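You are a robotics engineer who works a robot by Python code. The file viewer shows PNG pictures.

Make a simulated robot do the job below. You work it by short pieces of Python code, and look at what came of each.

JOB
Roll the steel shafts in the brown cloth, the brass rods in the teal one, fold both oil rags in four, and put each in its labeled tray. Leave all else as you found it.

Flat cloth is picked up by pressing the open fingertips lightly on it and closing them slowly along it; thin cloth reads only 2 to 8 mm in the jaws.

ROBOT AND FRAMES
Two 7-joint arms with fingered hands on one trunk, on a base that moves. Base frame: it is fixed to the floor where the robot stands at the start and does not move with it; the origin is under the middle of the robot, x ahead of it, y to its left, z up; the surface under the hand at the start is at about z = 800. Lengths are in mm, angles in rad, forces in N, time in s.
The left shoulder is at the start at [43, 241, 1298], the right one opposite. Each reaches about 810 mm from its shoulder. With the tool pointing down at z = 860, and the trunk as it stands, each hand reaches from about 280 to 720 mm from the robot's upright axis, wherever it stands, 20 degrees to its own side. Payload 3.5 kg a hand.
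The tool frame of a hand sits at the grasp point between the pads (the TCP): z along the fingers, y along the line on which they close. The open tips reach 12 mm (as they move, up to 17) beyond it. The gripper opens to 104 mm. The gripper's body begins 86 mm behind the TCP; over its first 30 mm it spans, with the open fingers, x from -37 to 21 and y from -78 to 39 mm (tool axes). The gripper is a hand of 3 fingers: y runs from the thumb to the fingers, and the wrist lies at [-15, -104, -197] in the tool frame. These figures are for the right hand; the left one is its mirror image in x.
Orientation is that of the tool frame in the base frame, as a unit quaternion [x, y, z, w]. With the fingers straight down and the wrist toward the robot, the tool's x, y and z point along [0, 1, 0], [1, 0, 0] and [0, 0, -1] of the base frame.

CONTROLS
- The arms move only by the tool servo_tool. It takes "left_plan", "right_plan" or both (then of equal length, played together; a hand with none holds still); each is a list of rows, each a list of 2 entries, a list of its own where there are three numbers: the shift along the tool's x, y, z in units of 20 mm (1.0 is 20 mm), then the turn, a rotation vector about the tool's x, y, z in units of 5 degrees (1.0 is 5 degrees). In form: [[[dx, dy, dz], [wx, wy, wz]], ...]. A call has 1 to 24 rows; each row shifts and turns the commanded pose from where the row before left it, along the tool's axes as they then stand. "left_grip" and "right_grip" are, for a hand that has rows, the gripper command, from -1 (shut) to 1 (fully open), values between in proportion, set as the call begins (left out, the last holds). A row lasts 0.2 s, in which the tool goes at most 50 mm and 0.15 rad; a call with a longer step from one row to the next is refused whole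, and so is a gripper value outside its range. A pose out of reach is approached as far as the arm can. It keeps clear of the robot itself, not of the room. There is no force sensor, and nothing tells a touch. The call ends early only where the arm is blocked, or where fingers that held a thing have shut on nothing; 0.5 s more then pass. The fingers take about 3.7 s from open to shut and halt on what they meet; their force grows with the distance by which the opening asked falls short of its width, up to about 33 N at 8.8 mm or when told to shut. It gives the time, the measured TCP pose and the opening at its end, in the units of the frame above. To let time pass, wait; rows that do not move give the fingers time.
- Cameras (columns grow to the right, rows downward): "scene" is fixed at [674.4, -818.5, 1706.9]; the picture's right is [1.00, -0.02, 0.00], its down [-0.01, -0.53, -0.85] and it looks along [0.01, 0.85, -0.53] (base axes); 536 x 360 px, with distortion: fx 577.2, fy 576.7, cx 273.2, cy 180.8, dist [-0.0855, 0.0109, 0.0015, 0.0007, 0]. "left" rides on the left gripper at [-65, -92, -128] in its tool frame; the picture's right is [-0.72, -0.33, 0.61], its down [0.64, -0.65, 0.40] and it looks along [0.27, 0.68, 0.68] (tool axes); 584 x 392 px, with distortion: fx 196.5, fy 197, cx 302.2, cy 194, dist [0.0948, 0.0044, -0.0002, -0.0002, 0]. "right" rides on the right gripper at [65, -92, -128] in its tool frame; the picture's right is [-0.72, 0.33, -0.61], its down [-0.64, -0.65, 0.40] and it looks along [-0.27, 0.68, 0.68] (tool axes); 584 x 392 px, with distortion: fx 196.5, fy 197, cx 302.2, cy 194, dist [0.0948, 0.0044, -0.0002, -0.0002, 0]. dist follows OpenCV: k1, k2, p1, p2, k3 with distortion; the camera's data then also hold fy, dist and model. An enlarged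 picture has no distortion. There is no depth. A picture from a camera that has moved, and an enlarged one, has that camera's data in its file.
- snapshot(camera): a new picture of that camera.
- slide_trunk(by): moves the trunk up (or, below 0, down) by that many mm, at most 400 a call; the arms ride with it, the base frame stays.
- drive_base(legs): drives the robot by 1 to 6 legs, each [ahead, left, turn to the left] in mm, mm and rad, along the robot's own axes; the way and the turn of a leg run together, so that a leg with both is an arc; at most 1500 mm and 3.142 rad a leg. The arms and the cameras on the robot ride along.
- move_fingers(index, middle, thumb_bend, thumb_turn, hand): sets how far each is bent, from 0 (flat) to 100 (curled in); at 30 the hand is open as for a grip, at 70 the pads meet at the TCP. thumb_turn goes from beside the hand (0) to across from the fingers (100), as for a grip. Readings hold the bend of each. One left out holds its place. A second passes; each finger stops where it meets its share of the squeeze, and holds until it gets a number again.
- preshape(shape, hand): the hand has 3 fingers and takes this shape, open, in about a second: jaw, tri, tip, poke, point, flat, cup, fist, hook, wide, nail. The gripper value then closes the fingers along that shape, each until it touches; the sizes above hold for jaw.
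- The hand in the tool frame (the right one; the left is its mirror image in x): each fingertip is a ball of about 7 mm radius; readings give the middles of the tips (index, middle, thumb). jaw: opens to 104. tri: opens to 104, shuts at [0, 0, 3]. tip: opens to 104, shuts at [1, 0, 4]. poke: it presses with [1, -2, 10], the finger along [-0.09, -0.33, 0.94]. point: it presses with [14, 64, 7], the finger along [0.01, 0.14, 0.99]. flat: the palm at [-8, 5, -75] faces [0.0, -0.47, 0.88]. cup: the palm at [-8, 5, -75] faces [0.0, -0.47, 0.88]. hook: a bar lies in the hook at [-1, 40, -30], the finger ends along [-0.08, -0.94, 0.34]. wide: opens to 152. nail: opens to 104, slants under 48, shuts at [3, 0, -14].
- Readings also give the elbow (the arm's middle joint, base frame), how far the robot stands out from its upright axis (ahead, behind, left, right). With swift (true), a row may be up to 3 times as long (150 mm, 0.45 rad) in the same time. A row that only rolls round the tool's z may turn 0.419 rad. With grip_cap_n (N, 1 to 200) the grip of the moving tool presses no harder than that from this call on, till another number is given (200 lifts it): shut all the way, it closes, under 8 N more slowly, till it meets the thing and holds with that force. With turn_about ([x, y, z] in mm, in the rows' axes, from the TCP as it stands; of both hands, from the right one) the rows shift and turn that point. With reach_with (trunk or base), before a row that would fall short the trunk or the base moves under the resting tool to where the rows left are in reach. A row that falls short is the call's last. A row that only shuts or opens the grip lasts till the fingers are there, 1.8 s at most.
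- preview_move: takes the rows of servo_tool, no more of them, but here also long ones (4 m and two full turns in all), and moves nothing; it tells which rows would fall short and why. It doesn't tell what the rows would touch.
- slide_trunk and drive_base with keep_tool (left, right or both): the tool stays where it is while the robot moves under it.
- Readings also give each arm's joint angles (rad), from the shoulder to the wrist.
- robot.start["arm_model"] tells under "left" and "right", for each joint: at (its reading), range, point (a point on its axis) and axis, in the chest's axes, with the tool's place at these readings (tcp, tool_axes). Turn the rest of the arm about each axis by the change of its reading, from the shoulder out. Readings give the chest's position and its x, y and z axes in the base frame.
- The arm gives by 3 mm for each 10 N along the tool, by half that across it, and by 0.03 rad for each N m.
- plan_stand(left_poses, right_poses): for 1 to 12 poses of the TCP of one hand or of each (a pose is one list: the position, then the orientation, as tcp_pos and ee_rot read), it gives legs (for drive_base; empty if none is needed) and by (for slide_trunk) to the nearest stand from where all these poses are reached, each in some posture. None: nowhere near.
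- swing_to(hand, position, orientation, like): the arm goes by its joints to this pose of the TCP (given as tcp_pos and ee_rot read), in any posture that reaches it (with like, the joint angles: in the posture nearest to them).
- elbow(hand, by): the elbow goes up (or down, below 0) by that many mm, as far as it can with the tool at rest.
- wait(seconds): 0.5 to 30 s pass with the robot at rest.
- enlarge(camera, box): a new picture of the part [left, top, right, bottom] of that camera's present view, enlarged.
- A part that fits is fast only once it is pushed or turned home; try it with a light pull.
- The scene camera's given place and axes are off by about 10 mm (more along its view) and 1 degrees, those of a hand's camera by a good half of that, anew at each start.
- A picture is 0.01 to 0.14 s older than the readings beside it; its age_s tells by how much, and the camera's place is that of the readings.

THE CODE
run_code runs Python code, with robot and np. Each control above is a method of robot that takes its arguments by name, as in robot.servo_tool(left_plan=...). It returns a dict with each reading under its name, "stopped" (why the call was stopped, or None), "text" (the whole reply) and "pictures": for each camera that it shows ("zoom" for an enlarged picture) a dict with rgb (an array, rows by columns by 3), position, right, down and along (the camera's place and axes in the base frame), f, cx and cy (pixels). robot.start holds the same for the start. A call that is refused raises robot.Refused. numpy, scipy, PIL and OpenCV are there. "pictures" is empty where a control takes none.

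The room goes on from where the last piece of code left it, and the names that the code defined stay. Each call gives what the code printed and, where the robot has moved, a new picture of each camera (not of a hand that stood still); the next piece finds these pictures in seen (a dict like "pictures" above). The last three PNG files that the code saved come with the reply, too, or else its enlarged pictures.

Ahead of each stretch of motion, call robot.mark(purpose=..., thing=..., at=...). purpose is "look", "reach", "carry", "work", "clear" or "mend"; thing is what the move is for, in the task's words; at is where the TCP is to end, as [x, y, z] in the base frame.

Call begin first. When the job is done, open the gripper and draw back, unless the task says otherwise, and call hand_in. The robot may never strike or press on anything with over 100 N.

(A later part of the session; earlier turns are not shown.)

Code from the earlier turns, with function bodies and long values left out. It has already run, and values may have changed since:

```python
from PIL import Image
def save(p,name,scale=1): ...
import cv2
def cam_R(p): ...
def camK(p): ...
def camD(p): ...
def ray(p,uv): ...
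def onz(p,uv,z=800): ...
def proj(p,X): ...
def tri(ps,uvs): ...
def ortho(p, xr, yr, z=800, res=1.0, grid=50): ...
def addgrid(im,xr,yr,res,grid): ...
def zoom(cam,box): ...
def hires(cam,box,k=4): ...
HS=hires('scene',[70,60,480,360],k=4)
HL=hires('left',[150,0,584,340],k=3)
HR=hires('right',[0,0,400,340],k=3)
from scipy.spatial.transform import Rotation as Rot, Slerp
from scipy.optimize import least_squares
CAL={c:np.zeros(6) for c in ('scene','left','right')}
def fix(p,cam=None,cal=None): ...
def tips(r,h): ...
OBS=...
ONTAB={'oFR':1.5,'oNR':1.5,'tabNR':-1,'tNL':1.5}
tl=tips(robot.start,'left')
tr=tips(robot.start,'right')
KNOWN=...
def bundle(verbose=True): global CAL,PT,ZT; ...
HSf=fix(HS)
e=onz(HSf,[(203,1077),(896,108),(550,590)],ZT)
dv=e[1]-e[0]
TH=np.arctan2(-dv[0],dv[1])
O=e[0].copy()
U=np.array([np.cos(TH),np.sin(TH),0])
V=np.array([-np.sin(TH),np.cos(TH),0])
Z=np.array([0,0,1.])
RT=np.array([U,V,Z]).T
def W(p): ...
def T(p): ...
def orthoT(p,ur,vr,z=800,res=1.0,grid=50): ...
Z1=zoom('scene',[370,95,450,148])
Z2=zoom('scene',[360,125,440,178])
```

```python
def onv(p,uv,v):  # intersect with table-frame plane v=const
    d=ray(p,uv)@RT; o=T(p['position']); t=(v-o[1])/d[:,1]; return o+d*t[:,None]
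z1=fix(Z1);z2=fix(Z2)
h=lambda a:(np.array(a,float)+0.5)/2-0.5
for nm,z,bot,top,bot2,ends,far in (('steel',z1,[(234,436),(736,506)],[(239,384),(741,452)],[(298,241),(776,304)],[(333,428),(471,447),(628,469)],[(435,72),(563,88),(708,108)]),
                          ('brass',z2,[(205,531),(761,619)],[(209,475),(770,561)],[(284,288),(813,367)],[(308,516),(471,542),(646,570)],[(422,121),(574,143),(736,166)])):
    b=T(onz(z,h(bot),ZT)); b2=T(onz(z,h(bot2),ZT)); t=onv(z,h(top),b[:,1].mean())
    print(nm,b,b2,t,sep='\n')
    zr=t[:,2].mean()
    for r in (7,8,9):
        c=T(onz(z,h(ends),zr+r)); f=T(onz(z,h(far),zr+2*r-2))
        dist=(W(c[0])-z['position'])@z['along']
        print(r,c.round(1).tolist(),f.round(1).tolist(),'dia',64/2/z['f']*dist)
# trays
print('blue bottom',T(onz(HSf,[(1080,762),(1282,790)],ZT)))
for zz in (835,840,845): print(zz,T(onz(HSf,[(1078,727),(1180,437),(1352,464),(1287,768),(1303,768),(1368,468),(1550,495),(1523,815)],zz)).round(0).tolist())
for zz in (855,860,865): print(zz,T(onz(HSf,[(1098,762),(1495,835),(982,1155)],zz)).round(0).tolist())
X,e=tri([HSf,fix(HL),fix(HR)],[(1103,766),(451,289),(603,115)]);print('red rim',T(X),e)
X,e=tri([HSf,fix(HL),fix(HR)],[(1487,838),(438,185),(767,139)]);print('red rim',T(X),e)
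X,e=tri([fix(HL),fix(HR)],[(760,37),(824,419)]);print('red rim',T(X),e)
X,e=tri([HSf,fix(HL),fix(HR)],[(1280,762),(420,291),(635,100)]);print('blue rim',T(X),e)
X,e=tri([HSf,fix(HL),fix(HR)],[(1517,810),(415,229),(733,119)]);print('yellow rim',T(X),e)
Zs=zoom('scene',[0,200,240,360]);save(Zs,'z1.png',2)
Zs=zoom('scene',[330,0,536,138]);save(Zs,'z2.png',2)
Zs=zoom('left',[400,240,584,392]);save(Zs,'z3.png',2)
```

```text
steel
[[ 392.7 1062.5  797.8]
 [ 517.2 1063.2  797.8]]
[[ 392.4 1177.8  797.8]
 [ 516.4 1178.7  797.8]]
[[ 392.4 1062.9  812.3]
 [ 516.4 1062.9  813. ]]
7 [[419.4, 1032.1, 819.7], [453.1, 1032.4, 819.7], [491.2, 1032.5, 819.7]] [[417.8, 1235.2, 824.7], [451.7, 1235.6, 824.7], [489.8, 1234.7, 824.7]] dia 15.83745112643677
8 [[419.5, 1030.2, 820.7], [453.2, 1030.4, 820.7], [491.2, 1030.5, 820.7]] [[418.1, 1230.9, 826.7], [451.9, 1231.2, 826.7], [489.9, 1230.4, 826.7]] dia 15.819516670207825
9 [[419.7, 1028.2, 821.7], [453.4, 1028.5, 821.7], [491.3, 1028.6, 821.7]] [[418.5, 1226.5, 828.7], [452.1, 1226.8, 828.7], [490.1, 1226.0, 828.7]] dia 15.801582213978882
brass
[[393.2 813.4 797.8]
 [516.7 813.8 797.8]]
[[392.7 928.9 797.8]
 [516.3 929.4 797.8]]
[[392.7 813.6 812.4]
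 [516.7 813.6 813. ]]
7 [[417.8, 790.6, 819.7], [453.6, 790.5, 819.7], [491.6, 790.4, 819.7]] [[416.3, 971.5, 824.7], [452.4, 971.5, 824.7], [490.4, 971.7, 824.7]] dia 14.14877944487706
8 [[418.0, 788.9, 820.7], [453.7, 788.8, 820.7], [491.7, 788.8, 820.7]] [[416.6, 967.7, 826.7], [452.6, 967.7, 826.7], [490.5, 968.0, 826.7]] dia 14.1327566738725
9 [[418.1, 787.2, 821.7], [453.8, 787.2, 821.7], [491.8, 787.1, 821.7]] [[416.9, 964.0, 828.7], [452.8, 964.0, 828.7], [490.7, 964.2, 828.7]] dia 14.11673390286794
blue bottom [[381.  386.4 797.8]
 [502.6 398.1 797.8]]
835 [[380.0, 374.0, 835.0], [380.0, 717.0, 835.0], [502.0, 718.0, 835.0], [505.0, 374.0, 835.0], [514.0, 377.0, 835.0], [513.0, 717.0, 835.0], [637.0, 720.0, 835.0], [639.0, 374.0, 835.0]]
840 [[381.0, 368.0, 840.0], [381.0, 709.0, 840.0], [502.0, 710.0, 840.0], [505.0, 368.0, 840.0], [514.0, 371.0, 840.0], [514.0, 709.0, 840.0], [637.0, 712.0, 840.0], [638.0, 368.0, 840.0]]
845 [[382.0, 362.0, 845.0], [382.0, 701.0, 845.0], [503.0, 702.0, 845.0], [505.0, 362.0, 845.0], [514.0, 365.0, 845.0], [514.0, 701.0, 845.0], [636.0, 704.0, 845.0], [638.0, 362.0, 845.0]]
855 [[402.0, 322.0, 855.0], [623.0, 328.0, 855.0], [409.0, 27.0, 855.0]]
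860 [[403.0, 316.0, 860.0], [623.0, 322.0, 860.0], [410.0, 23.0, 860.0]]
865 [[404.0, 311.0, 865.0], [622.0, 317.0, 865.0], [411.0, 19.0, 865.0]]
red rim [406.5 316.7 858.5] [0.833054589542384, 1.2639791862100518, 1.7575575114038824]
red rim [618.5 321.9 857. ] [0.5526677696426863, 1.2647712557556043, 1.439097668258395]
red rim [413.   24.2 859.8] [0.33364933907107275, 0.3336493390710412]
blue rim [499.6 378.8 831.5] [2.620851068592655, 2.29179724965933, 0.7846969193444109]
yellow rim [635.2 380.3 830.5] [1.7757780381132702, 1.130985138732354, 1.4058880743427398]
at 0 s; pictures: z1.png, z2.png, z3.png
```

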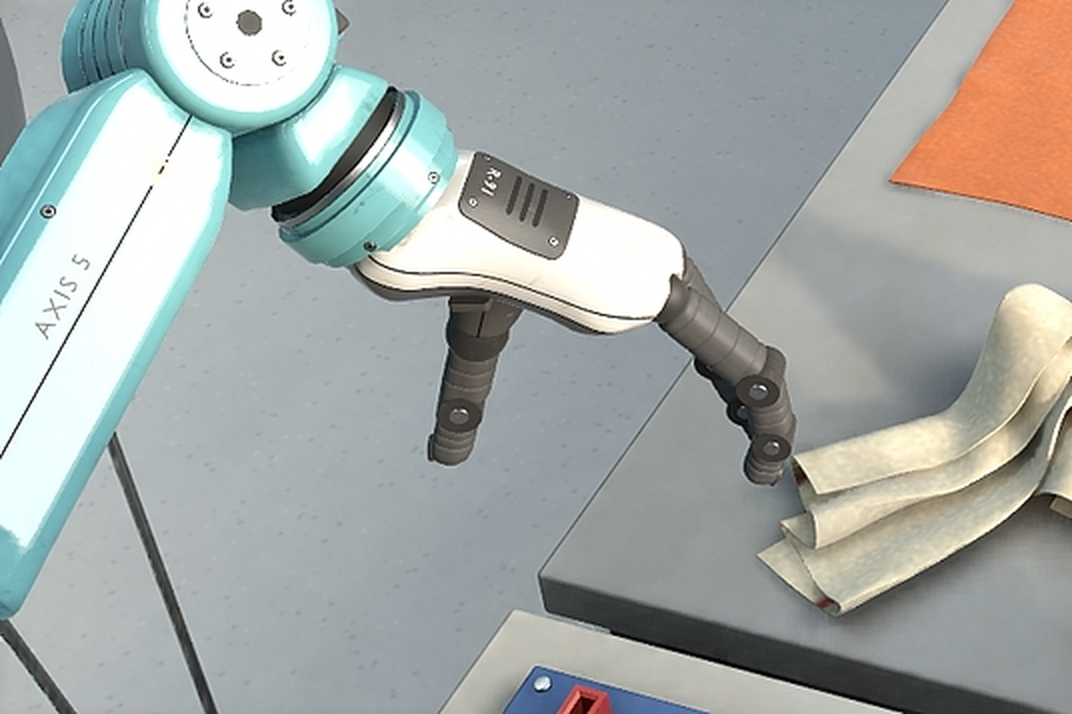

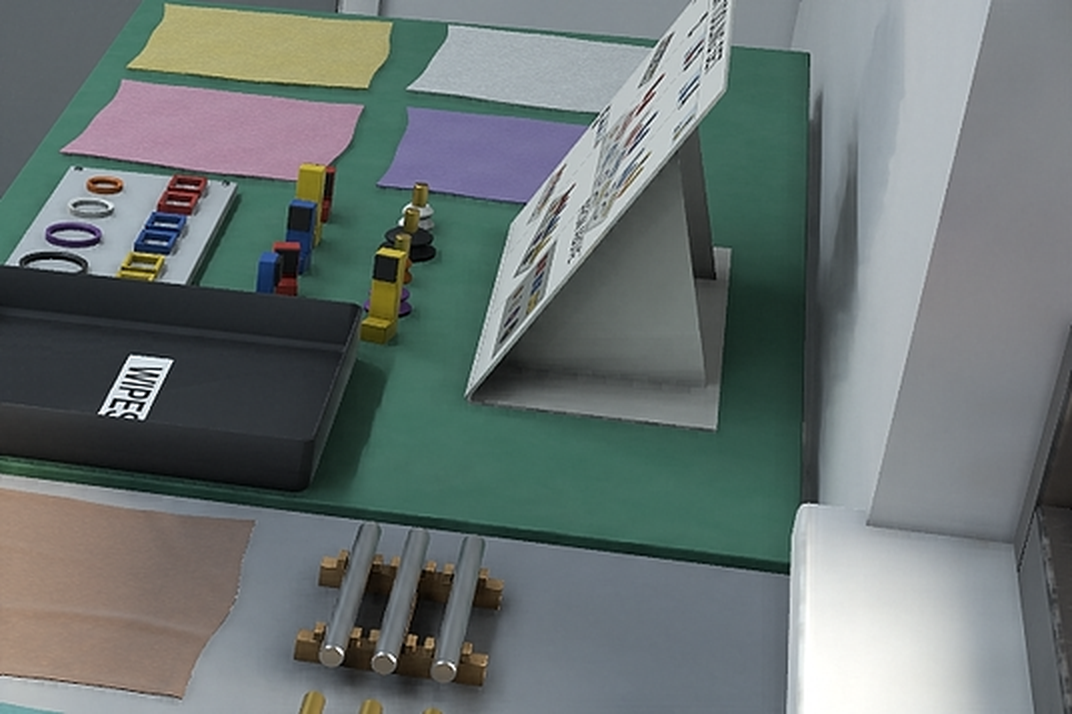

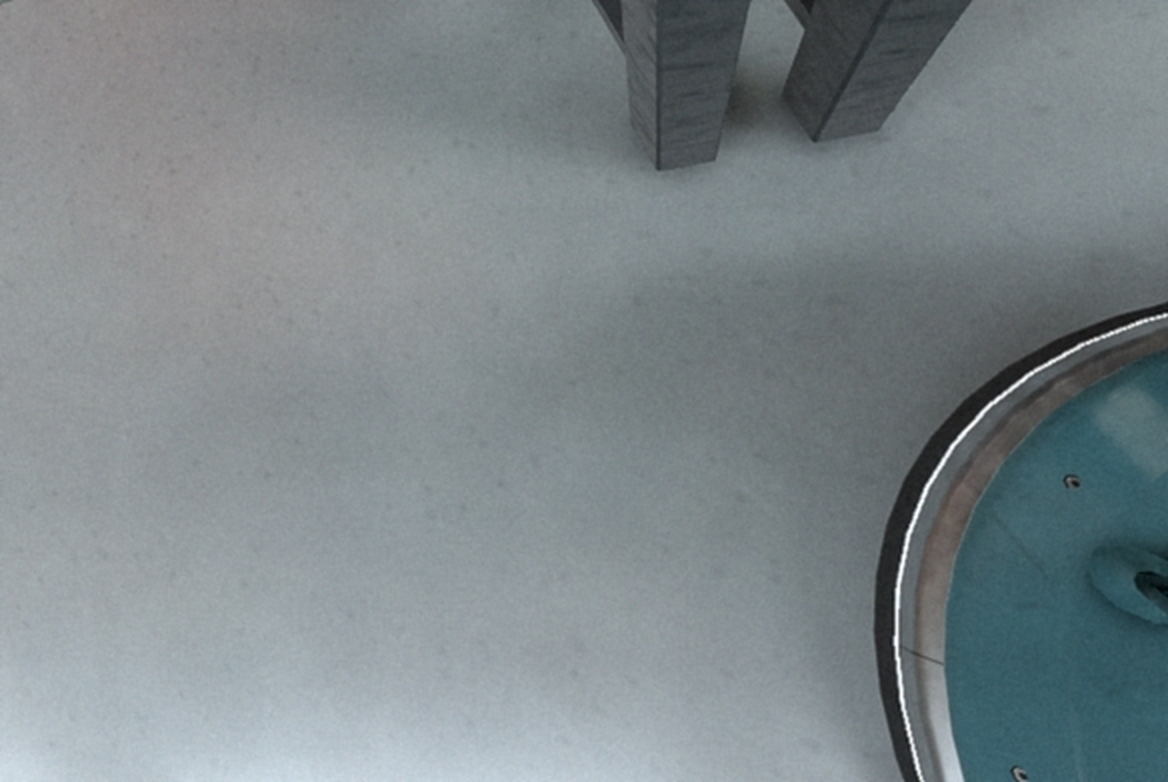

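```python
AM=robot.start['arm_model']
RTr=Rot.from_matrix(RT)
R_DOWN=Rot.from_matrix(np.array([[0,1,0],[1,0,0],[0,0,-1]]).T)
def ori(yaw=0,pitch=0,roll=0):
    """table-frame attitude: yaw about z (left +), pitch + = fingers lean ahead, roll + = fingers lean to the hand's left"""
    return RTr*Rot.from_euler('z',yaw,degrees=True)*Rot.from_euler('y',-pitch,degrees=True)*Rot.from_euler('x',roll,degrees=True)*R_DOWN
def fk(h,q):
    m=AM[h]; Rm=np.eye(3); t=np.zeros(3); pts=[];axs=[]
    for i in range(7):
        a=np.array(m['axis'][i]);a/=np.linalg.norm(a);p=np.array(m['point'][i])
        pts.append(Rm@p+t);axs.append(Rm@a)
        Ri=Rot.from_rotvec(a*(q[i]-m['at'][i])).as_matrix()
        t=t+Rm@(p-Ri@p); Rm=Rm@Ri
    return Rm@np.array(m['tcp'])+t, Rm@np.array(m['tool_axes']).T, np.array(pts), np.array(axs)
def ik(h,pos,R,chest,q0,it=60):
    cp,cR=chest; p=cR.T@(np.array(pos)-cp); Rd=cR.T@R.as_matrix()
    rng=np.array(AM[h]['range']); lo=rng[:,0]+0.05;hi=rng[:,1]-0.03; q=np.clip(np.array(q0,float),lo,hi)
    for _ in range(it):
        x,Rm,pts,axs=fk(h,q)
        e=np.r_[(p-x)/300,Rot.from_matrix(Rd@Rm.T).as_rotvec()]
        if np.linalg.norm(e)<1e-3: break
        J=np.r_[np.cross(axs,x-pts).T/300,axs.T]
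        for k in range(3):
            dq=J.T@np.linalg.solve(J@J.T+1e-3*np.eye(6),e)
            bad=((q<=lo+1e-6)&(dq<0))|((q>=hi-1e-6)&(dq>0))
            if not bad.any(): break
            J[:,bad]=0
        q=np.clip(q+dq*min(1,0.3/max(1e-9,np.abs(dq).max())),lo,hi)
    return q,np.linalg.norm(e[:3])*300,np.degrees(np.linalg.norm(e[3:])),cR@pts[3]+cp
def chest_of(r): return np.array(r['chest position']),np.array(r['chest axes']).T
def pose(p,R): return list(map(float,W(p)))+list(map(float,R.as_quat()))
def leg_to(r,u,v,yaw=0):
    x,y,th=r['robot x, y, heading']; g=W([u,v,0]); dth=TH+np.radians(yaw)-th
    D=Rot.from_euler('z',-th).apply([g[0]-x,g[1]-y,0])[:2]
    if abs(dth)<1e-6: return [float(D[0]),float(D[1]),0.]
    Vm=np.array([[np.sin(dth),-(1-np.cos(dth))],[1-np.cos(dth),np.sin(dth)]])/dth
    a=np.linalg.solve(Vm,D); return [float(a[0]),float(a[1]),float(dth)]
def after_legs(r,legs):
    x,y,th=r['robot x, y, heading']
    for a,l,d in legs:
        Vm=np.eye(2) if abs(d)<1e-6 else np.array([[np.sin(d),-(1-np.cos(d))],[1-np.cos(d),np.sin(d)]])/d
        D=Rot.from_euler('z',th).apply(np.r_[Vm@[a,l],0]); x+=D[0];y+=D[1];th+=d
    return T([x,y,0]),np.degrees(th-TH)
for pit in (0,15):
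    s=robot.plan_stand(left_poses=[pose([491,1130,822],ori(0,pit)),pose([110,1130,812],ori(0,pit))],right_poses=[pose([491,880,822],ori(0,pit)),pose([110,880,812],ori(0,pit))])
    print(s['text']); print({k:v for k,v in s.items() if k not in('text','pictures')})
    if s.get('legs'): print(after_legs(robot.start,s['legs']))
# base outline from left camera
print(onz(fix(HL),[(1152,995),(1190,930),(1262,880)],250),onz(fix(HL),[(1152,995),(1190,930),(1262,880)],150))
print('leg feet',T(onz(fix(HL),[(1025,788),(1058,783),(1008,755),(1115,772),(1149,767)],0)))
print('far legs',T(onz(fix(HL),[(380,905),(352,912),(90,960)],0)))
```

```text
legs: None
by: None
{'stopped': None, 'legs': None, 'by': None}
legs: None
by: None
{'stopped': None, 'legs': None, 'by': None}
[[205.  136.9 250. ]
 [231.5  76.1 250. ]
 [240.7   6.6 250. ]] [[197.3 131.3 150. ]
 [226.7  63.7 150. ]
 [237.  -13.7 150. ]]
leg feet [[ 22.3  50.    0. ]
 [ 21.2  15.1   0. ]
 [ 66.3  48.3   0. ]
 [ 22.  -43.1   0. ]
 [ 20.7 -75.2   0. ]]
far legs [[  22.1 1246.7    0. ]
 [  18.1 1337.2    0. ]
 [  15.  2565.1    0. ]]
at 0 s; pictures: scene
```

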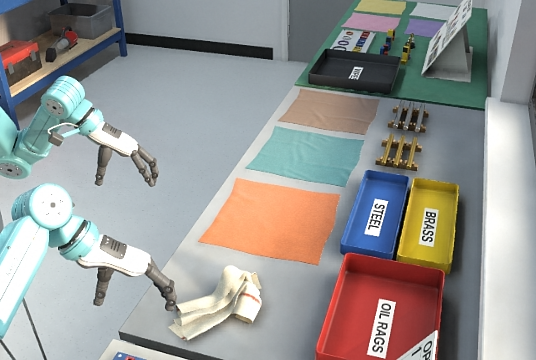

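```python
def bp(x,y,z,pit=0): return [x,y,z]+list(map(float,(RTr.inv()*ori(0,pit)).as_quat()))
for pit in (0,15):
  for far,near in ((700,340),(750,370),(790,410),(840,440)):
    s=robot.plan_stand(left_poses=[bp(far,125,822,pit),bp(near,125,812,pit)],right_poses=[bp(far,-125,822,pit),bp(near,-125,812,pit)])
    print(pit,far,s['text'].replace('\n',' '))
ch=chest_of(robot.start)
for dz in (0,-100,-200):
  for pit in (0,15,30):
    ok=[]
    for x in range(250,900,25):
        q,ep,er,el=ik('left',[x,125,815],RTr.inv()*ori(0,pit),(ch[0]+[0,0,dz],ch[1]),AM['left']['at'],150)
        if ep<2 and er<1: ok.append(x)
    print(dz,pit,ok[:1],ok[-1:])
pv=robot.preview_move(left_plan=[[[-127/20,(750-366)/20,(1014-822)/20],[0,0,0]]]); print(pv['text'])
```

```text
0 700 legs: None by: None
0 750 legs: [[75.0, 0.0, 0.0]] by: -100.0
0 790 legs: None by: None
0 840 legs: None by: None
15 700 legs: [] by: -100.0
15 750 legs: None by: None
15 790 legs: [[75.0, 0.0, 0.0]] by: -100.0
15 840 legs: None by: None
0 0 [250] [625]
0 15 [250] [650]
0 30 [250] [675]
-100 0 [275] [675]
-100 15 [250] [725]
-100 30 [250] [725]
-200 0 [350] [700]
-200 15 [400] [750]
-200 30 [400] [775]
left hand would fall short: row 1 (row 1: the arm is stretched; short by 90.0 mm and 0.0 rad; the last pose is in reach with the trunk moved by -250.0 mm; with reach_with the robot looks for a place from which the rows are in reach)
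left fingertips at the last pose, as now bent (base frame): [[808.0, 118.0, 819.0], [809.0, 135.0, 818.0], [691.0, 124.0, 820.0]]
at 0 s; pictures: scene
```

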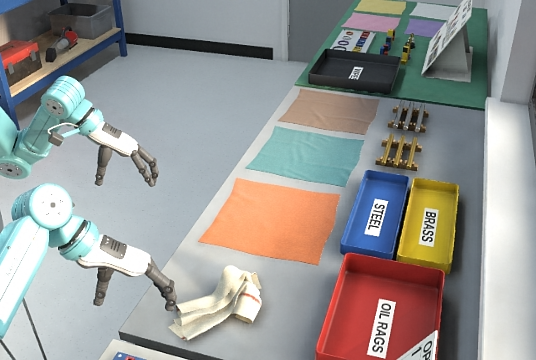

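```python
robot.mark(purpose='reach',thing='steel shafts and brass rods',at=[float(a) for a in W([419,1130,822])])
lg=leg_to(robot.start,-300,700,0); print(lg)
r=robot.drive_base(legs=[lg]); print(r['text'])
print(after_legs(r,[]))
Zs=zoom('scene',[0,40,330,360]);save(Zs,'z1.png',2)
```

```text
[176.33671328579692, 821.9264060300821, -0.32563347471633364]
t: 4.6
left_tcp_pos: [727.9, 901.6, 1014.7]
left_ee_rot: [0.811, 0.585, -0.001, 0.0]
left_gripper_width: 103.8
left_shape: jaw
left_bend: [30.0, 30.0, 30.0, 97.0]
left_fingertips: [[-6.0, 57.6, 3.1], [10.4, 59.2, 3.9], [-0.6, -58.3, 2.3]]
left_joint angles: [0.093, 0.419, -0.058, 2.506, 0.314, -1.819, 0.379]
left_elbow: [490.0, 1097.0, 1022.0]
right_tcp_pos: [695.4, 517.5, 1025.8]
right_ee_rot: [0.811, 0.585, 0.0, 0.001]
right_gripper_width: 103.5
right_shape: jaw
right_bend: [30.0, 30.0, 30.0, 97.0]
right_fingertips: [[5.8, 57.7, 2.9], [-10.9, 59.2, 4.0], [-0.7, -58.3, 1.7]]
right_joint angles: [0.913, 0.574, -1.016, 2.122, 0.471, -1.709, 1.121]
right_elbow: [420.0, 335.0, 1133.0]
trunk travel left (down, up): [-393.0, 361.0]
robot x, y, heading: [302.6, 778.3, -0.322]
stands out: [530.0, 240.0, 430.0, 460.0]
chest position: [322.9, 770.4, 1299.0]
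chest axes: [[0.9471, -0.3142, -0.0653], [0.3149, 0.9491, 0.0007], [0.0617, -0.0212, 0.9979]]
(array([-308.3,  699.8,    0. ]), np.float64(0.4373658842657404))
at 5 s; pictures: scene, right, left, z1.png
```

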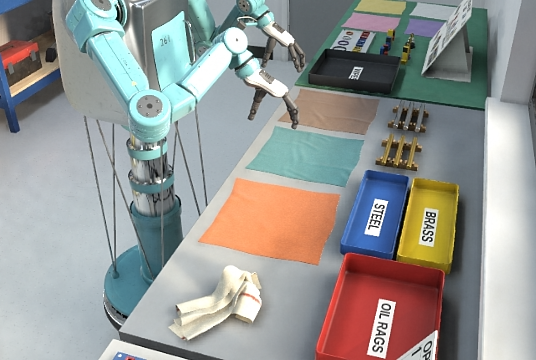

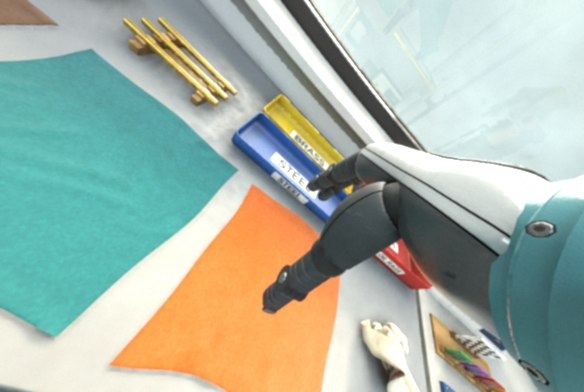

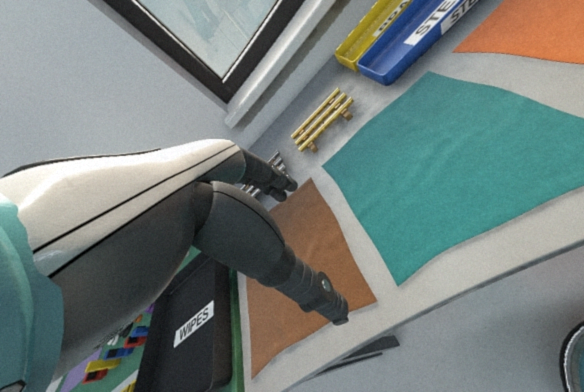

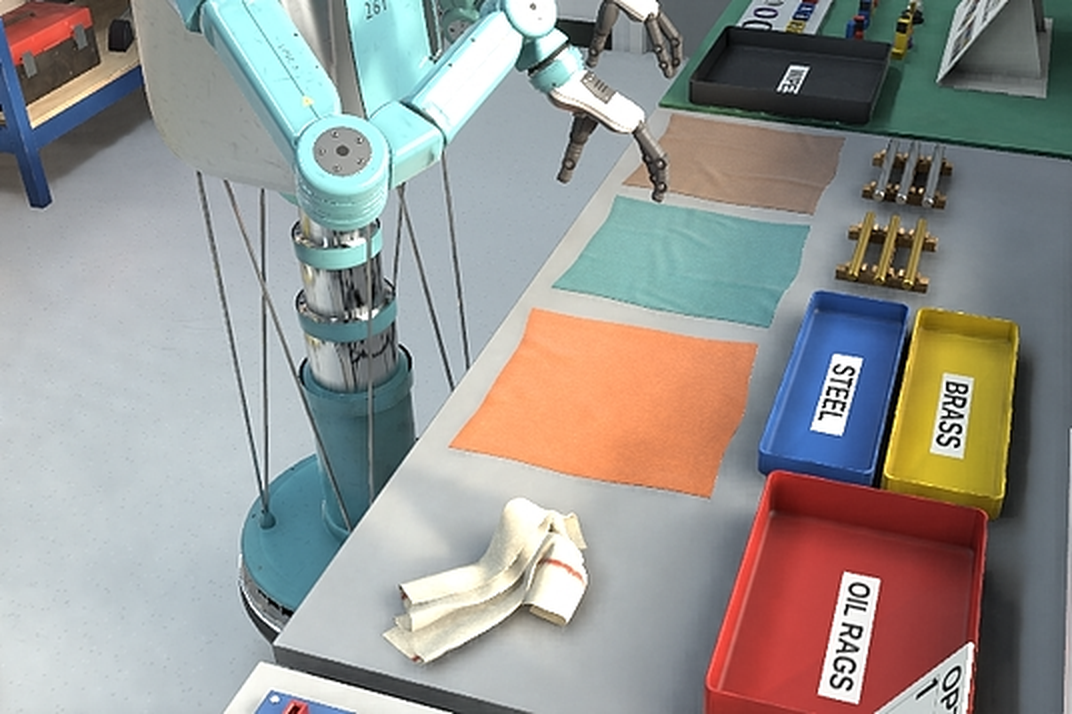

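```python
R1=r
HS1=hires('scene',[20,0,330,330],k=3);save(HS1,'hs.png')
HL1=hires('left',[220,0,584,392],k=3); save(HL1,'hl.png')
HR1=hires('right',[0,0,350,392],k=3); save(HR1,'hr.png')
print(proj(fix(HS1),tips(r,'left')),proj(fix(HS1),tips(r,'right')))
```

```text
[[840.  217.9]
 [845.5 213.1]
 [737.6 203.1]] [[830.2 371.6]
 [826.7 381.5]
 [701.8 355.9]]
at 5 s; pictures: hs.png, hl.png, hr.png
```

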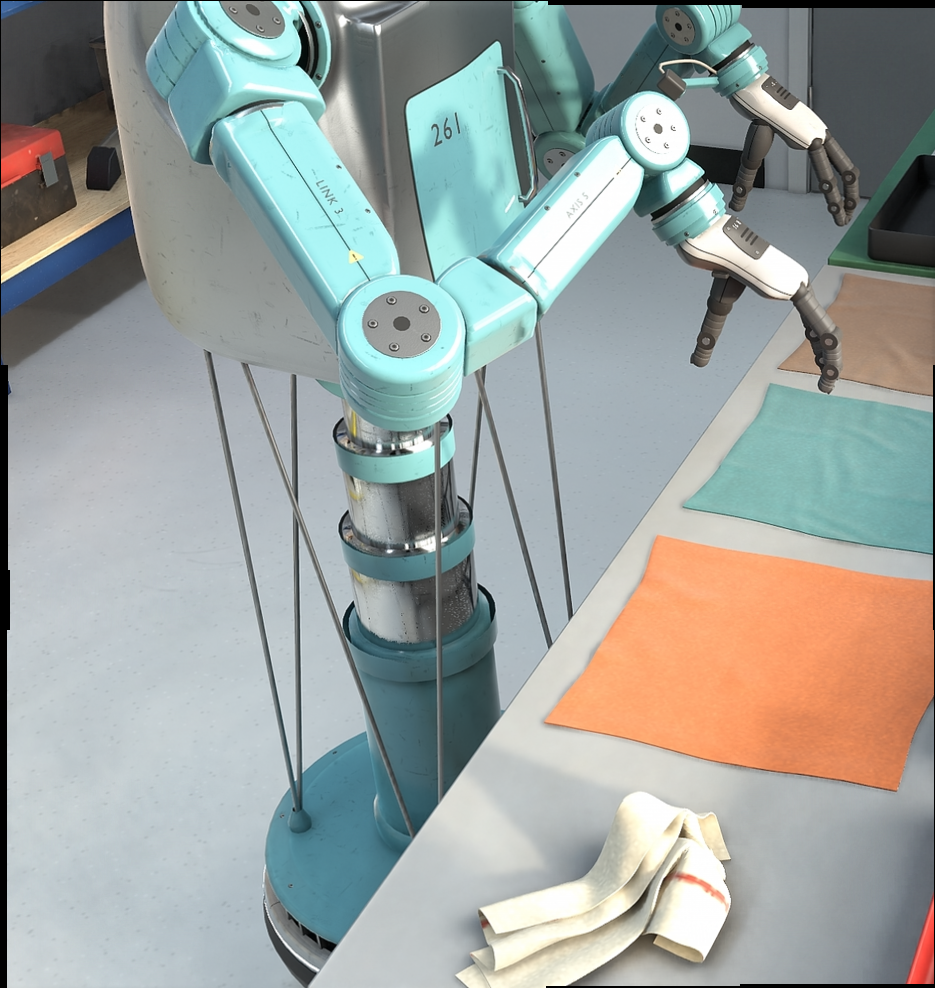

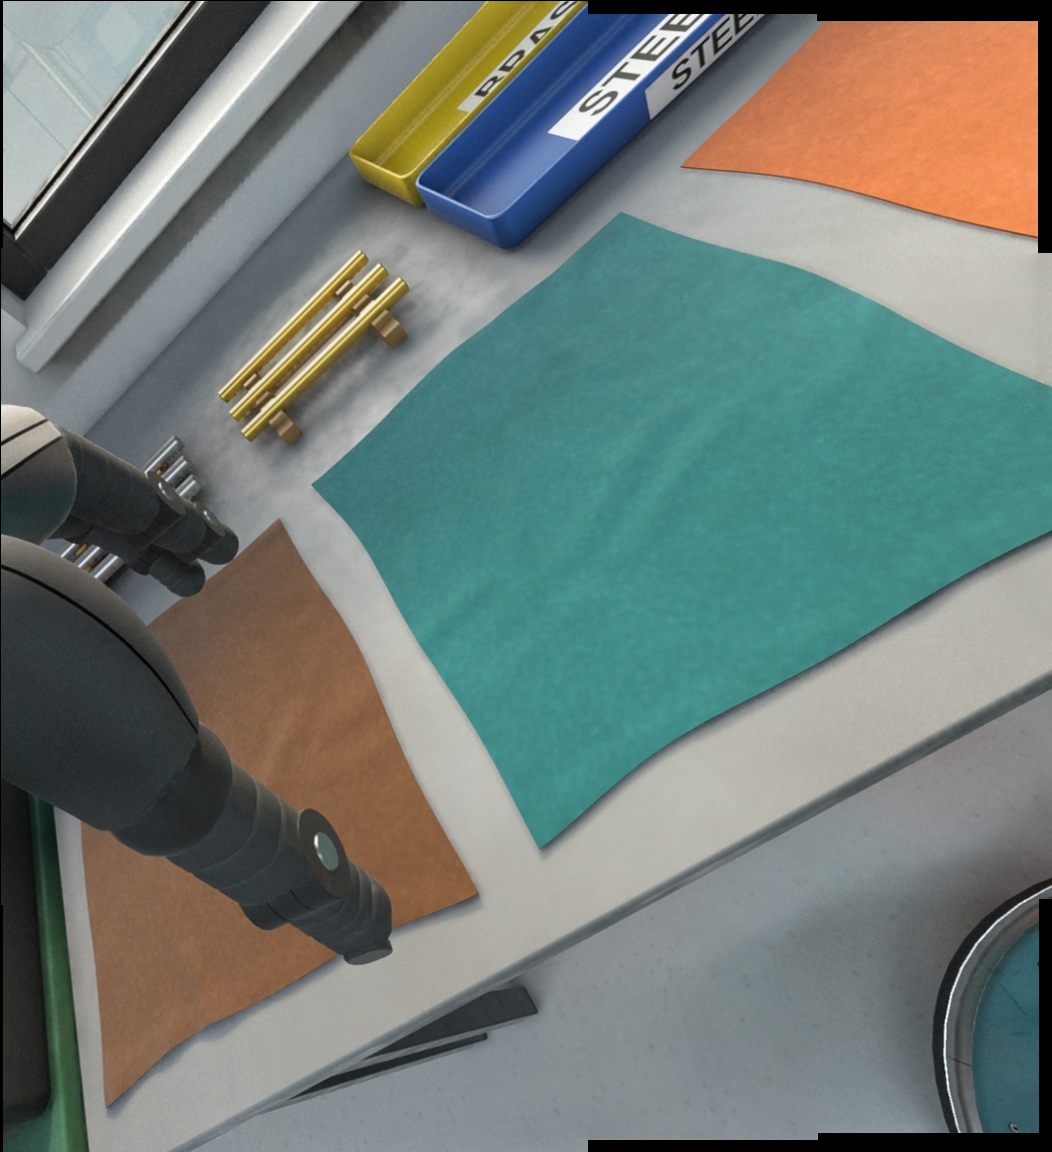

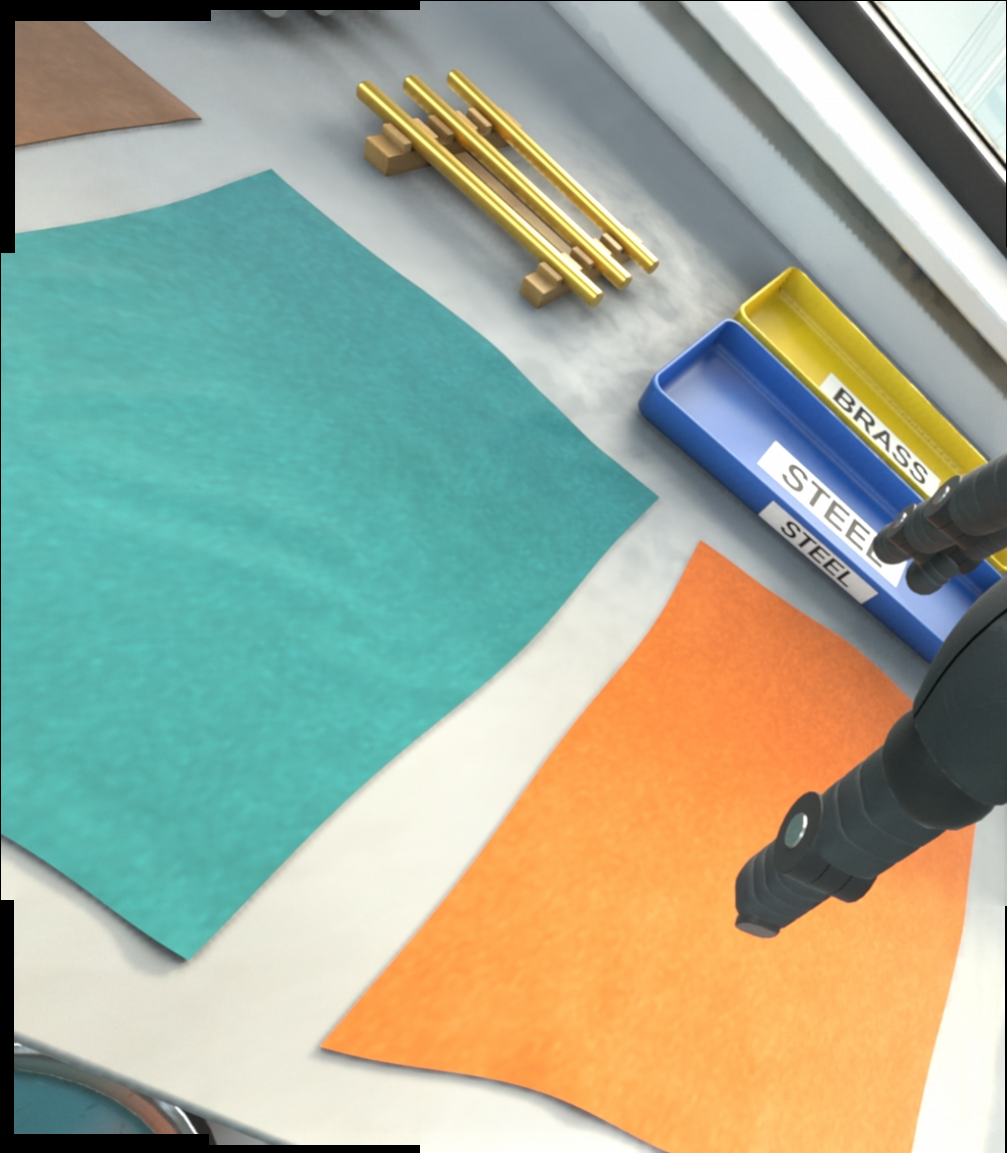

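```python
OBS['tNL']+=[(HL1,(540,849),1.5)]
OBS.update({
'tFL':[(HS,(1172,321),1.5),(HL1,(312,485),1),(HR1,(272,169),1)],
'tFR':[(HS,(1099,506),1.5),(HL1,(622,212),1),(HR1,(659,497),1)],
'tNR':[(HS,(704,432),1.5),(HR1,(188,960),1.5)],
'oFL':[(HS,(1077,535),1.5),(HL1,(681,166),1),(HR1,(701,541),1)],
'oNL':[(HS,(668,470),1.5),(HR1,(320,1048),1.5)],
'bFR':[(HS,(1178,301),1.5),(HL1,(280,518),1),(HR1,(201,118),1)],
'bNR':[(HS,(832,246),1.5),(HL1,(479,895),1)],
'bNL':[(HS,(921,119),1.5),(HL1,(107,1106),1.5)],
'sl1':[(HS,(1214,552),1.5),(HL1,(578,140),1.5),(HR1,(757,463),1)],
'sl2':[(HS,(1266,561),1.5),(HL1,(548,133),1),(HR1,(774,441),1)],
'br1R':[(Z2,tuple(h((308,516))),1),(HL1,(404,283),1.5),(HR1,(596,298),1.5)],
'br2R':[(Z2,tuple(h((471,542))),1),(HL1,(383,268),1.5),(HR1,(626,282),1.5)],
'br3R':[(Z2,tuple(h((646,570))),1),(HL1,(363,256),1.5),(HR1,(653,266),1.5)],
'br1L':[(HL1,(246,436),1.5),(HR1,(362,87),1.5)],
'br2L':[(HL1,(234,417),1.5),(HR1,(408,81),1.5)],
'br3L':[(HL1,(223,397),1.5),(HR1,(452,75),1.5)],
})
for n in ('tFL','tFR','oFL','oNL','bFR','bNR','tNR','bNL'): ONTAB[n]=2
t1l=tips(R1,'left');t1r=tips(R1,'right')
KNOWN+=[(HS1,(701,358),t1r[2],3),(HS1,(827,384),t1r[1],3),(HS1,(737,204),t1l[2],3),(HS1,(840,219),t1l[0],3)]
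bundle()
for n in PT: print(n,T(PT[n]))
# trunk
f1=fix(HS1)
for nm,uv,v in (('box bottom right-front',(440,385),700-150),('box bottom rear',(190,345),700-150),('box front top',(380,25),700-150),('handle',(505,70),700+80),('handle2',(535,195),700+80),('stay top',(540,320),700+60),('stay mid',(570,615),700+20),('stay b',(483,370),700-60),('stayb low',(550,645),700)):
    print(nm,onv(f1,uv,v)-[-308,700,0])
```

```text
oFR [797.1 212.9 798.7] [-0.5  0.5 -0.4 -0.4  0.  -0.2]
oNR [506.3 303.7 799.3] [ 0.1  0.3 -0.1  0.1]
tabNR [368.3  15.  796.5] [ 0.3  2.1  1.1 -0.7 -1.1 -2.1]
tNL [707.4 909.9 799.2] [ 0.1  0.4 -0.3 -0.8  0.1  0.3]
c1 [469.6  23.6 799.6] [-0.8 -0.1 -0.2  0.1  0.2 -0. ]
c2 [497.1  50.6 811.7] [ 2.8 -0.2  0.5 -0.7 -1.1  0.5]
scr1 [387.5 -61.2 812.3] [ 0.2 -0.1 -0.   0.1]
scr2 [ 558.5 -118.5  811.1] [ 0.  0.  0. -0.]
lb1 [920.8  96.  802.4] [ 0.1 -0.5 -0.   0.4]
lb2 [954.7  85.4 802.7] [-0.   0.2  0.  -0.1]
lb3 [905.  -67.  802.5] [-0.5  1.5 -0.6 -0.7 -1.3 -1.3]
lb4 [871.3 -56.3 802.5] [ 0. -0. -0.  0.]
fl1 [824.5 100.1 840.1] [ 0.6  0.4  0.3 -0.5]
fl2 [827.1 100.8 815.3] [ 0.9  0.5  0.5 -0.8]
fl3 [791.8  -4.1 817.4] [-0.2 -0.1 -0.1  0.2]
fl4 [791.8  -5.  838.5] [-0.5 -0.3 -0.3  0.5]
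tFL [992.6 804.8 800.4] [ 0.4  1.4 -0.5 -0.1 -0.3  0.4]
tFR [899.3 538.4 799.6] [-1.4  0.2 -0.9 -0.1  0.3  0.4]
tNR [613.9 643.  799.8] [-0.2  0.3 -0.  -0.1]
oFL [880.7 501.9 799.5] [ 0.6  0.3  0.7 -0.2 -0.5 -0.8]
oNL [589.7 591.6 799.5] [ 1.1 -0.1  0.   0.4]
bFR [1001.7  841.6  799.5] [-1.3  0.7 -0.4  0.1  0.2 -0.2]
bNR [716.5 947.1 799.5] [-1.2 -0.1 -0.2 -0.2]
bNL [ 810.1 1211.   799.8] [ 0.6 -0.   0.3  0.3]
sl1 [972.3 474.9 803. ] [-0.  -0.  -0.   0.1  0.1  0. ]
sl2 [1006.1  463.9  802.5] [-0.6  0.2 -0.2  0.2  0.5 -0.1]
br1R [1020.2  628.4  821.9] [ 0.  -0.3 -0.2  1.   0.8  0.9]
br2R [1054.   616.4  822.2] [ 0.2 -0.3  0.7  1.   0.5  0.6]
br3R [1090.3  604.9  821.7] [ 0.2 -0.3  0.8  0.4 -0.1  0.7]
br1L [1074.3  797.9  824.2] [ 0.  0.  0. -0.]
br2L [1108.9  786.8  823.6] [-0.1 -0.  -0.   0. ]
br3L [1143.5  773.8  824.9] [-0.3 -0.2 -0.1  0.2]
known scene [ 2.5 -1. ]
known scene [-4.4  1.1]
known scene [ 3.1 -5.8]
known scene [-0.7 -6.9]
known left [1.7 2.3]
known left [ 1.3 -1.8]
known right [0.5 1.7]
known right [-1. -1.]
known scene [ 0.4 -1.2]
known scene [-1.  -1.4]
known scene [0.3 0.2]
known scene [-0.5  0.3]
scene [-1.12, -0.07, 0.01] [ 0.8 -4.5 11.2]
left [-0.06, -0.47, -0.31] [2.4 1.5 1.6]
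right [0.05, 0.08, 0.43] [-2.6  3.5 -8.8]
ZT 797.6500699310027 +- 1.1140924114441186
oFR [342.6 325.  798.7]
oNR [ 38.  316.7 799.3]
tabNR [  1.   -1.1 796.5]
tNL [ 32.1 955.3 799.2]
c1 [ 94.   39.8 799.6]
c2 [111.3  74.3 811.7]
scr1 [ 43.8 -67.  812.3]
scr2 [224.1 -65.9 811.1]
lb1 [497.5 254.3 802.4]
lb2 [533.  255.3 802.7]
lb3 [535.3  95.  802.5]
lb4 [499.9  94.2 802.5]
fl1 [405.1 227.  840.1]
fl2 [407.2 228.6 815.3]
fl3 [407.8 117.8 817.4]
fl4 [408.1 117.1 838.5]
tFL [336.  948.3 800.4]
tFR [333.9 665.9 799.6]
tNR [ 30.1 672.6 799.8]
oFL [328.2 625.5 799.5]
oNL [ 23.8 616.1 799.5]
bFR [332.7 986.  799.5]
bNR [ 28.7 993.5 799.5]
bNL [  31.8 1273.5  799.8]
sl1 [423.5 629.5 803. ]
sl2 [459.1 630.  802.5]
br1R [419.2 790.3 821.9]
br2R [455.1 789.8 822.2]
br3R [493.1 790.7 821.7]
br1L [415.5 968.2 824.2]
br2L [451.9 968.8 823.6]
br3L [488.8 967.7 824.9]
box bottom right-front [[ 149.1 -150.   970.2]]
box bottom rear [[-119.6 -150.   970.2]]
box front top [[ 133.4 -150.  1301.1]]
handle [[ 127.4   80.  1193.9]]
handle2 [[ 148.8   80.  1069.3]]
stay top [[152.9  60.  941. ]]
stay mid [[180.2  20.  598.6]]
stay b [[146.3 -60.  941. ]]
stayb low [[162.2   0.  566.7]]
at 5 s; pictures: none, as the robot has not moved
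```

```python
robot.mark(purpose='reach',thing='steel shafts and brass rods',at=[float(a) for a in W([419,1130,822])])
r=robot.drive_base(legs=[leg_to(R1,-222,1005,0)]); print(r['stopped'],after_legs(r,[]))
r=robot.slide_trunk(by=-100); print(r['text'])
def state(r,full=False):
    print('t',r['t'],'stopped',r['stopped'],'base',after_legs(r,[])[0][:2],round(after_legs(r,[])[1],1))
    for hd in ('left','right'):
        Rr=Rot.from_quat(r[hd+'_ee_rot']); e=(RTr.inv()*Rr*R_DOWN.inv()).as_euler('ZYX',degrees=True)*[1,-1,1]
        print(hd,T(r[hd+'_tcp_pos']),'ypr',e,'w',r[hd+'_gripper_width'],'bend',r[hd+'_bend'],'tips',np.round(T(tips(r,hd)),1).tolist(),'elbow',T(r[hd+'_elbow']))
        if full: print('   q',r[hd+'_joint angles'],r[hd+'_fingertips'])
state(r,True); LAST=r
```

```text
None (array([-224.7, 1006.9,    0. ]), np.float64(0.20818276621341095))
t: 8.8
left_tcp_pos: [911.4, 1161.4, 895.5]
left_ee_rot: [0.812, 0.583, -0.019, -0.023]
left_gripper_width: 103.8
left_shape: jaw
left_bend: [30.0, 30.0, 30.0, 97.0]
left_fingertips: [[-6.0, 57.6, 3.1], [10.4, 59.2, 3.9], [-0.6, -58.3, 2.3]]
left_joint angles: [0.099, 0.457, -0.073, 2.512, 0.333, -1.806, 0.421]
left_elbow: [680.0, 1366.0, 924.0]
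right_tcp_pos: [871.6, 779.5, 927.0]
right_ee_rot: [0.812, 0.584, 0.0, 0.0]
right_gripper_width: 103.8
right_shape: jaw
right_bend: [30.0, 30.0, 30.0, 97.0]
right_fingertips: [[5.8, 57.7, 2.9], [-10.9, 59.2, 4.0], [-0.7, -58.3, 1.7]]
right_joint angles: [0.695, 0.394, -0.716, 2.217, 0.248, -1.878, 0.85]
right_elbow: [596.0, 644.0, 966.0]
trunk travel left (down, up): [-293.0, 461.0]
robot x, y, heading: [481.3, 1042.2, -0.326]
stands out: [530.0, 240.0, 440.0, 410.0]
chest position: [523.5, 1026.6, 1199.3]
chest axes: [[0.9392, -0.3168, -0.1323], [0.3196, 0.9476, 0.0], [0.1253, -0.0423, 0.9912]]
t 8.8 stopped None base [-224.6 1007.4] 0.2
left [ 143.7 1259.4  895.5] ypr [ 0.2 -3.4 -0.2] w 103.8 bend [30.0, 30.0, 30.0, 97.0] tips [[201.1, 1253.6, 889.0], [202.5, 1270.0, 888.0], [85.4, 1258.5, 896.7]] elbow [-141.4 1378.   924. ]
   q [0.099, 0.457, -0.073, 2.512, 0.333, -1.806, 0.421] [[-6.0, 57.6, 3.1], [10.4, 59.2, 3.9], [-0.6, -58.3, 2.3]]
right [229.7 885.1 927. ] ypr [ 0.3 -0.   0. ] w 103.8 bend [30.0, 30.0, 30.0, 97.0] tips [[287.4, 891.3, 924.1], [289.0, 874.6, 923.0], [171.4, 884.1, 925.3]] elbow [ 12.8 667.7 966. ]
   q [0.695, 0.394, -0.716, 2.217, 0.248, -1.878, 0.85] [[5.8, 57.7, 2.9], [-10.9, 59.2, 4.0], [-0.7, -58.3, 1.7]]
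at 9 s; pictures: scene, right, left
```

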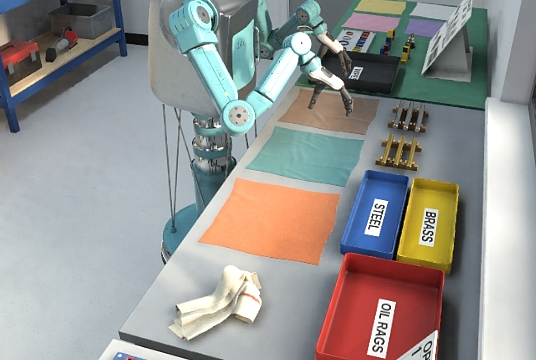

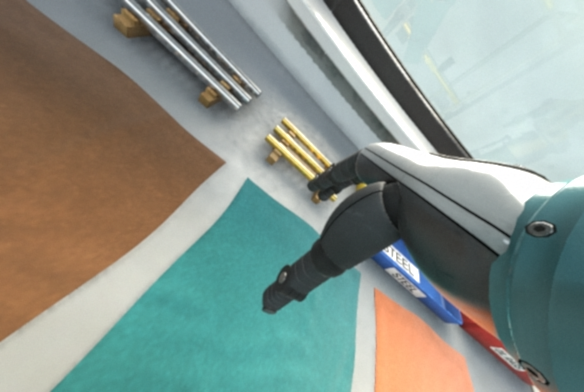

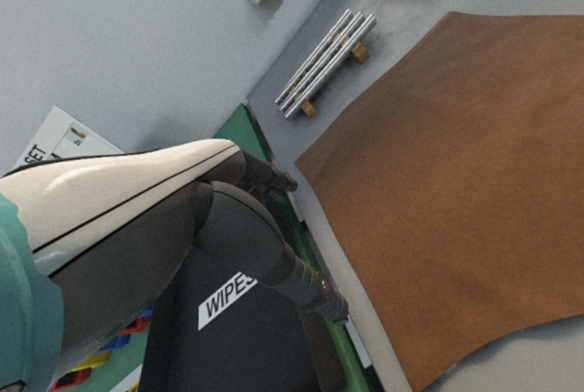

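```python
def zm(cam,box,name=None,s=1):
    z=zoom(cam,box); z['cam']=cam
    if s!=1:
        im=np.asarray(Image.fromarray(np.asarray(z['rgb']).astype('uint8')).resize((z['rgb'].shape[1]*s,z['rgb'].shape[0]*s),Image.LANCZOS))
        z=dict(z,rgb=im,f=z['f']*s,cx=(z['cx']+.5)*s-.5,cy=(z['cy']+.5)*s-.5)
    if name: save(z,name)
    return z
ZL2=zm('left',[250,0,460,175],'z1.png',2); ZR2=zm('right',[95,0,375,215],'z2.png',2)
```

```text
at 9 s; pictures: z1.png, z2.png
```

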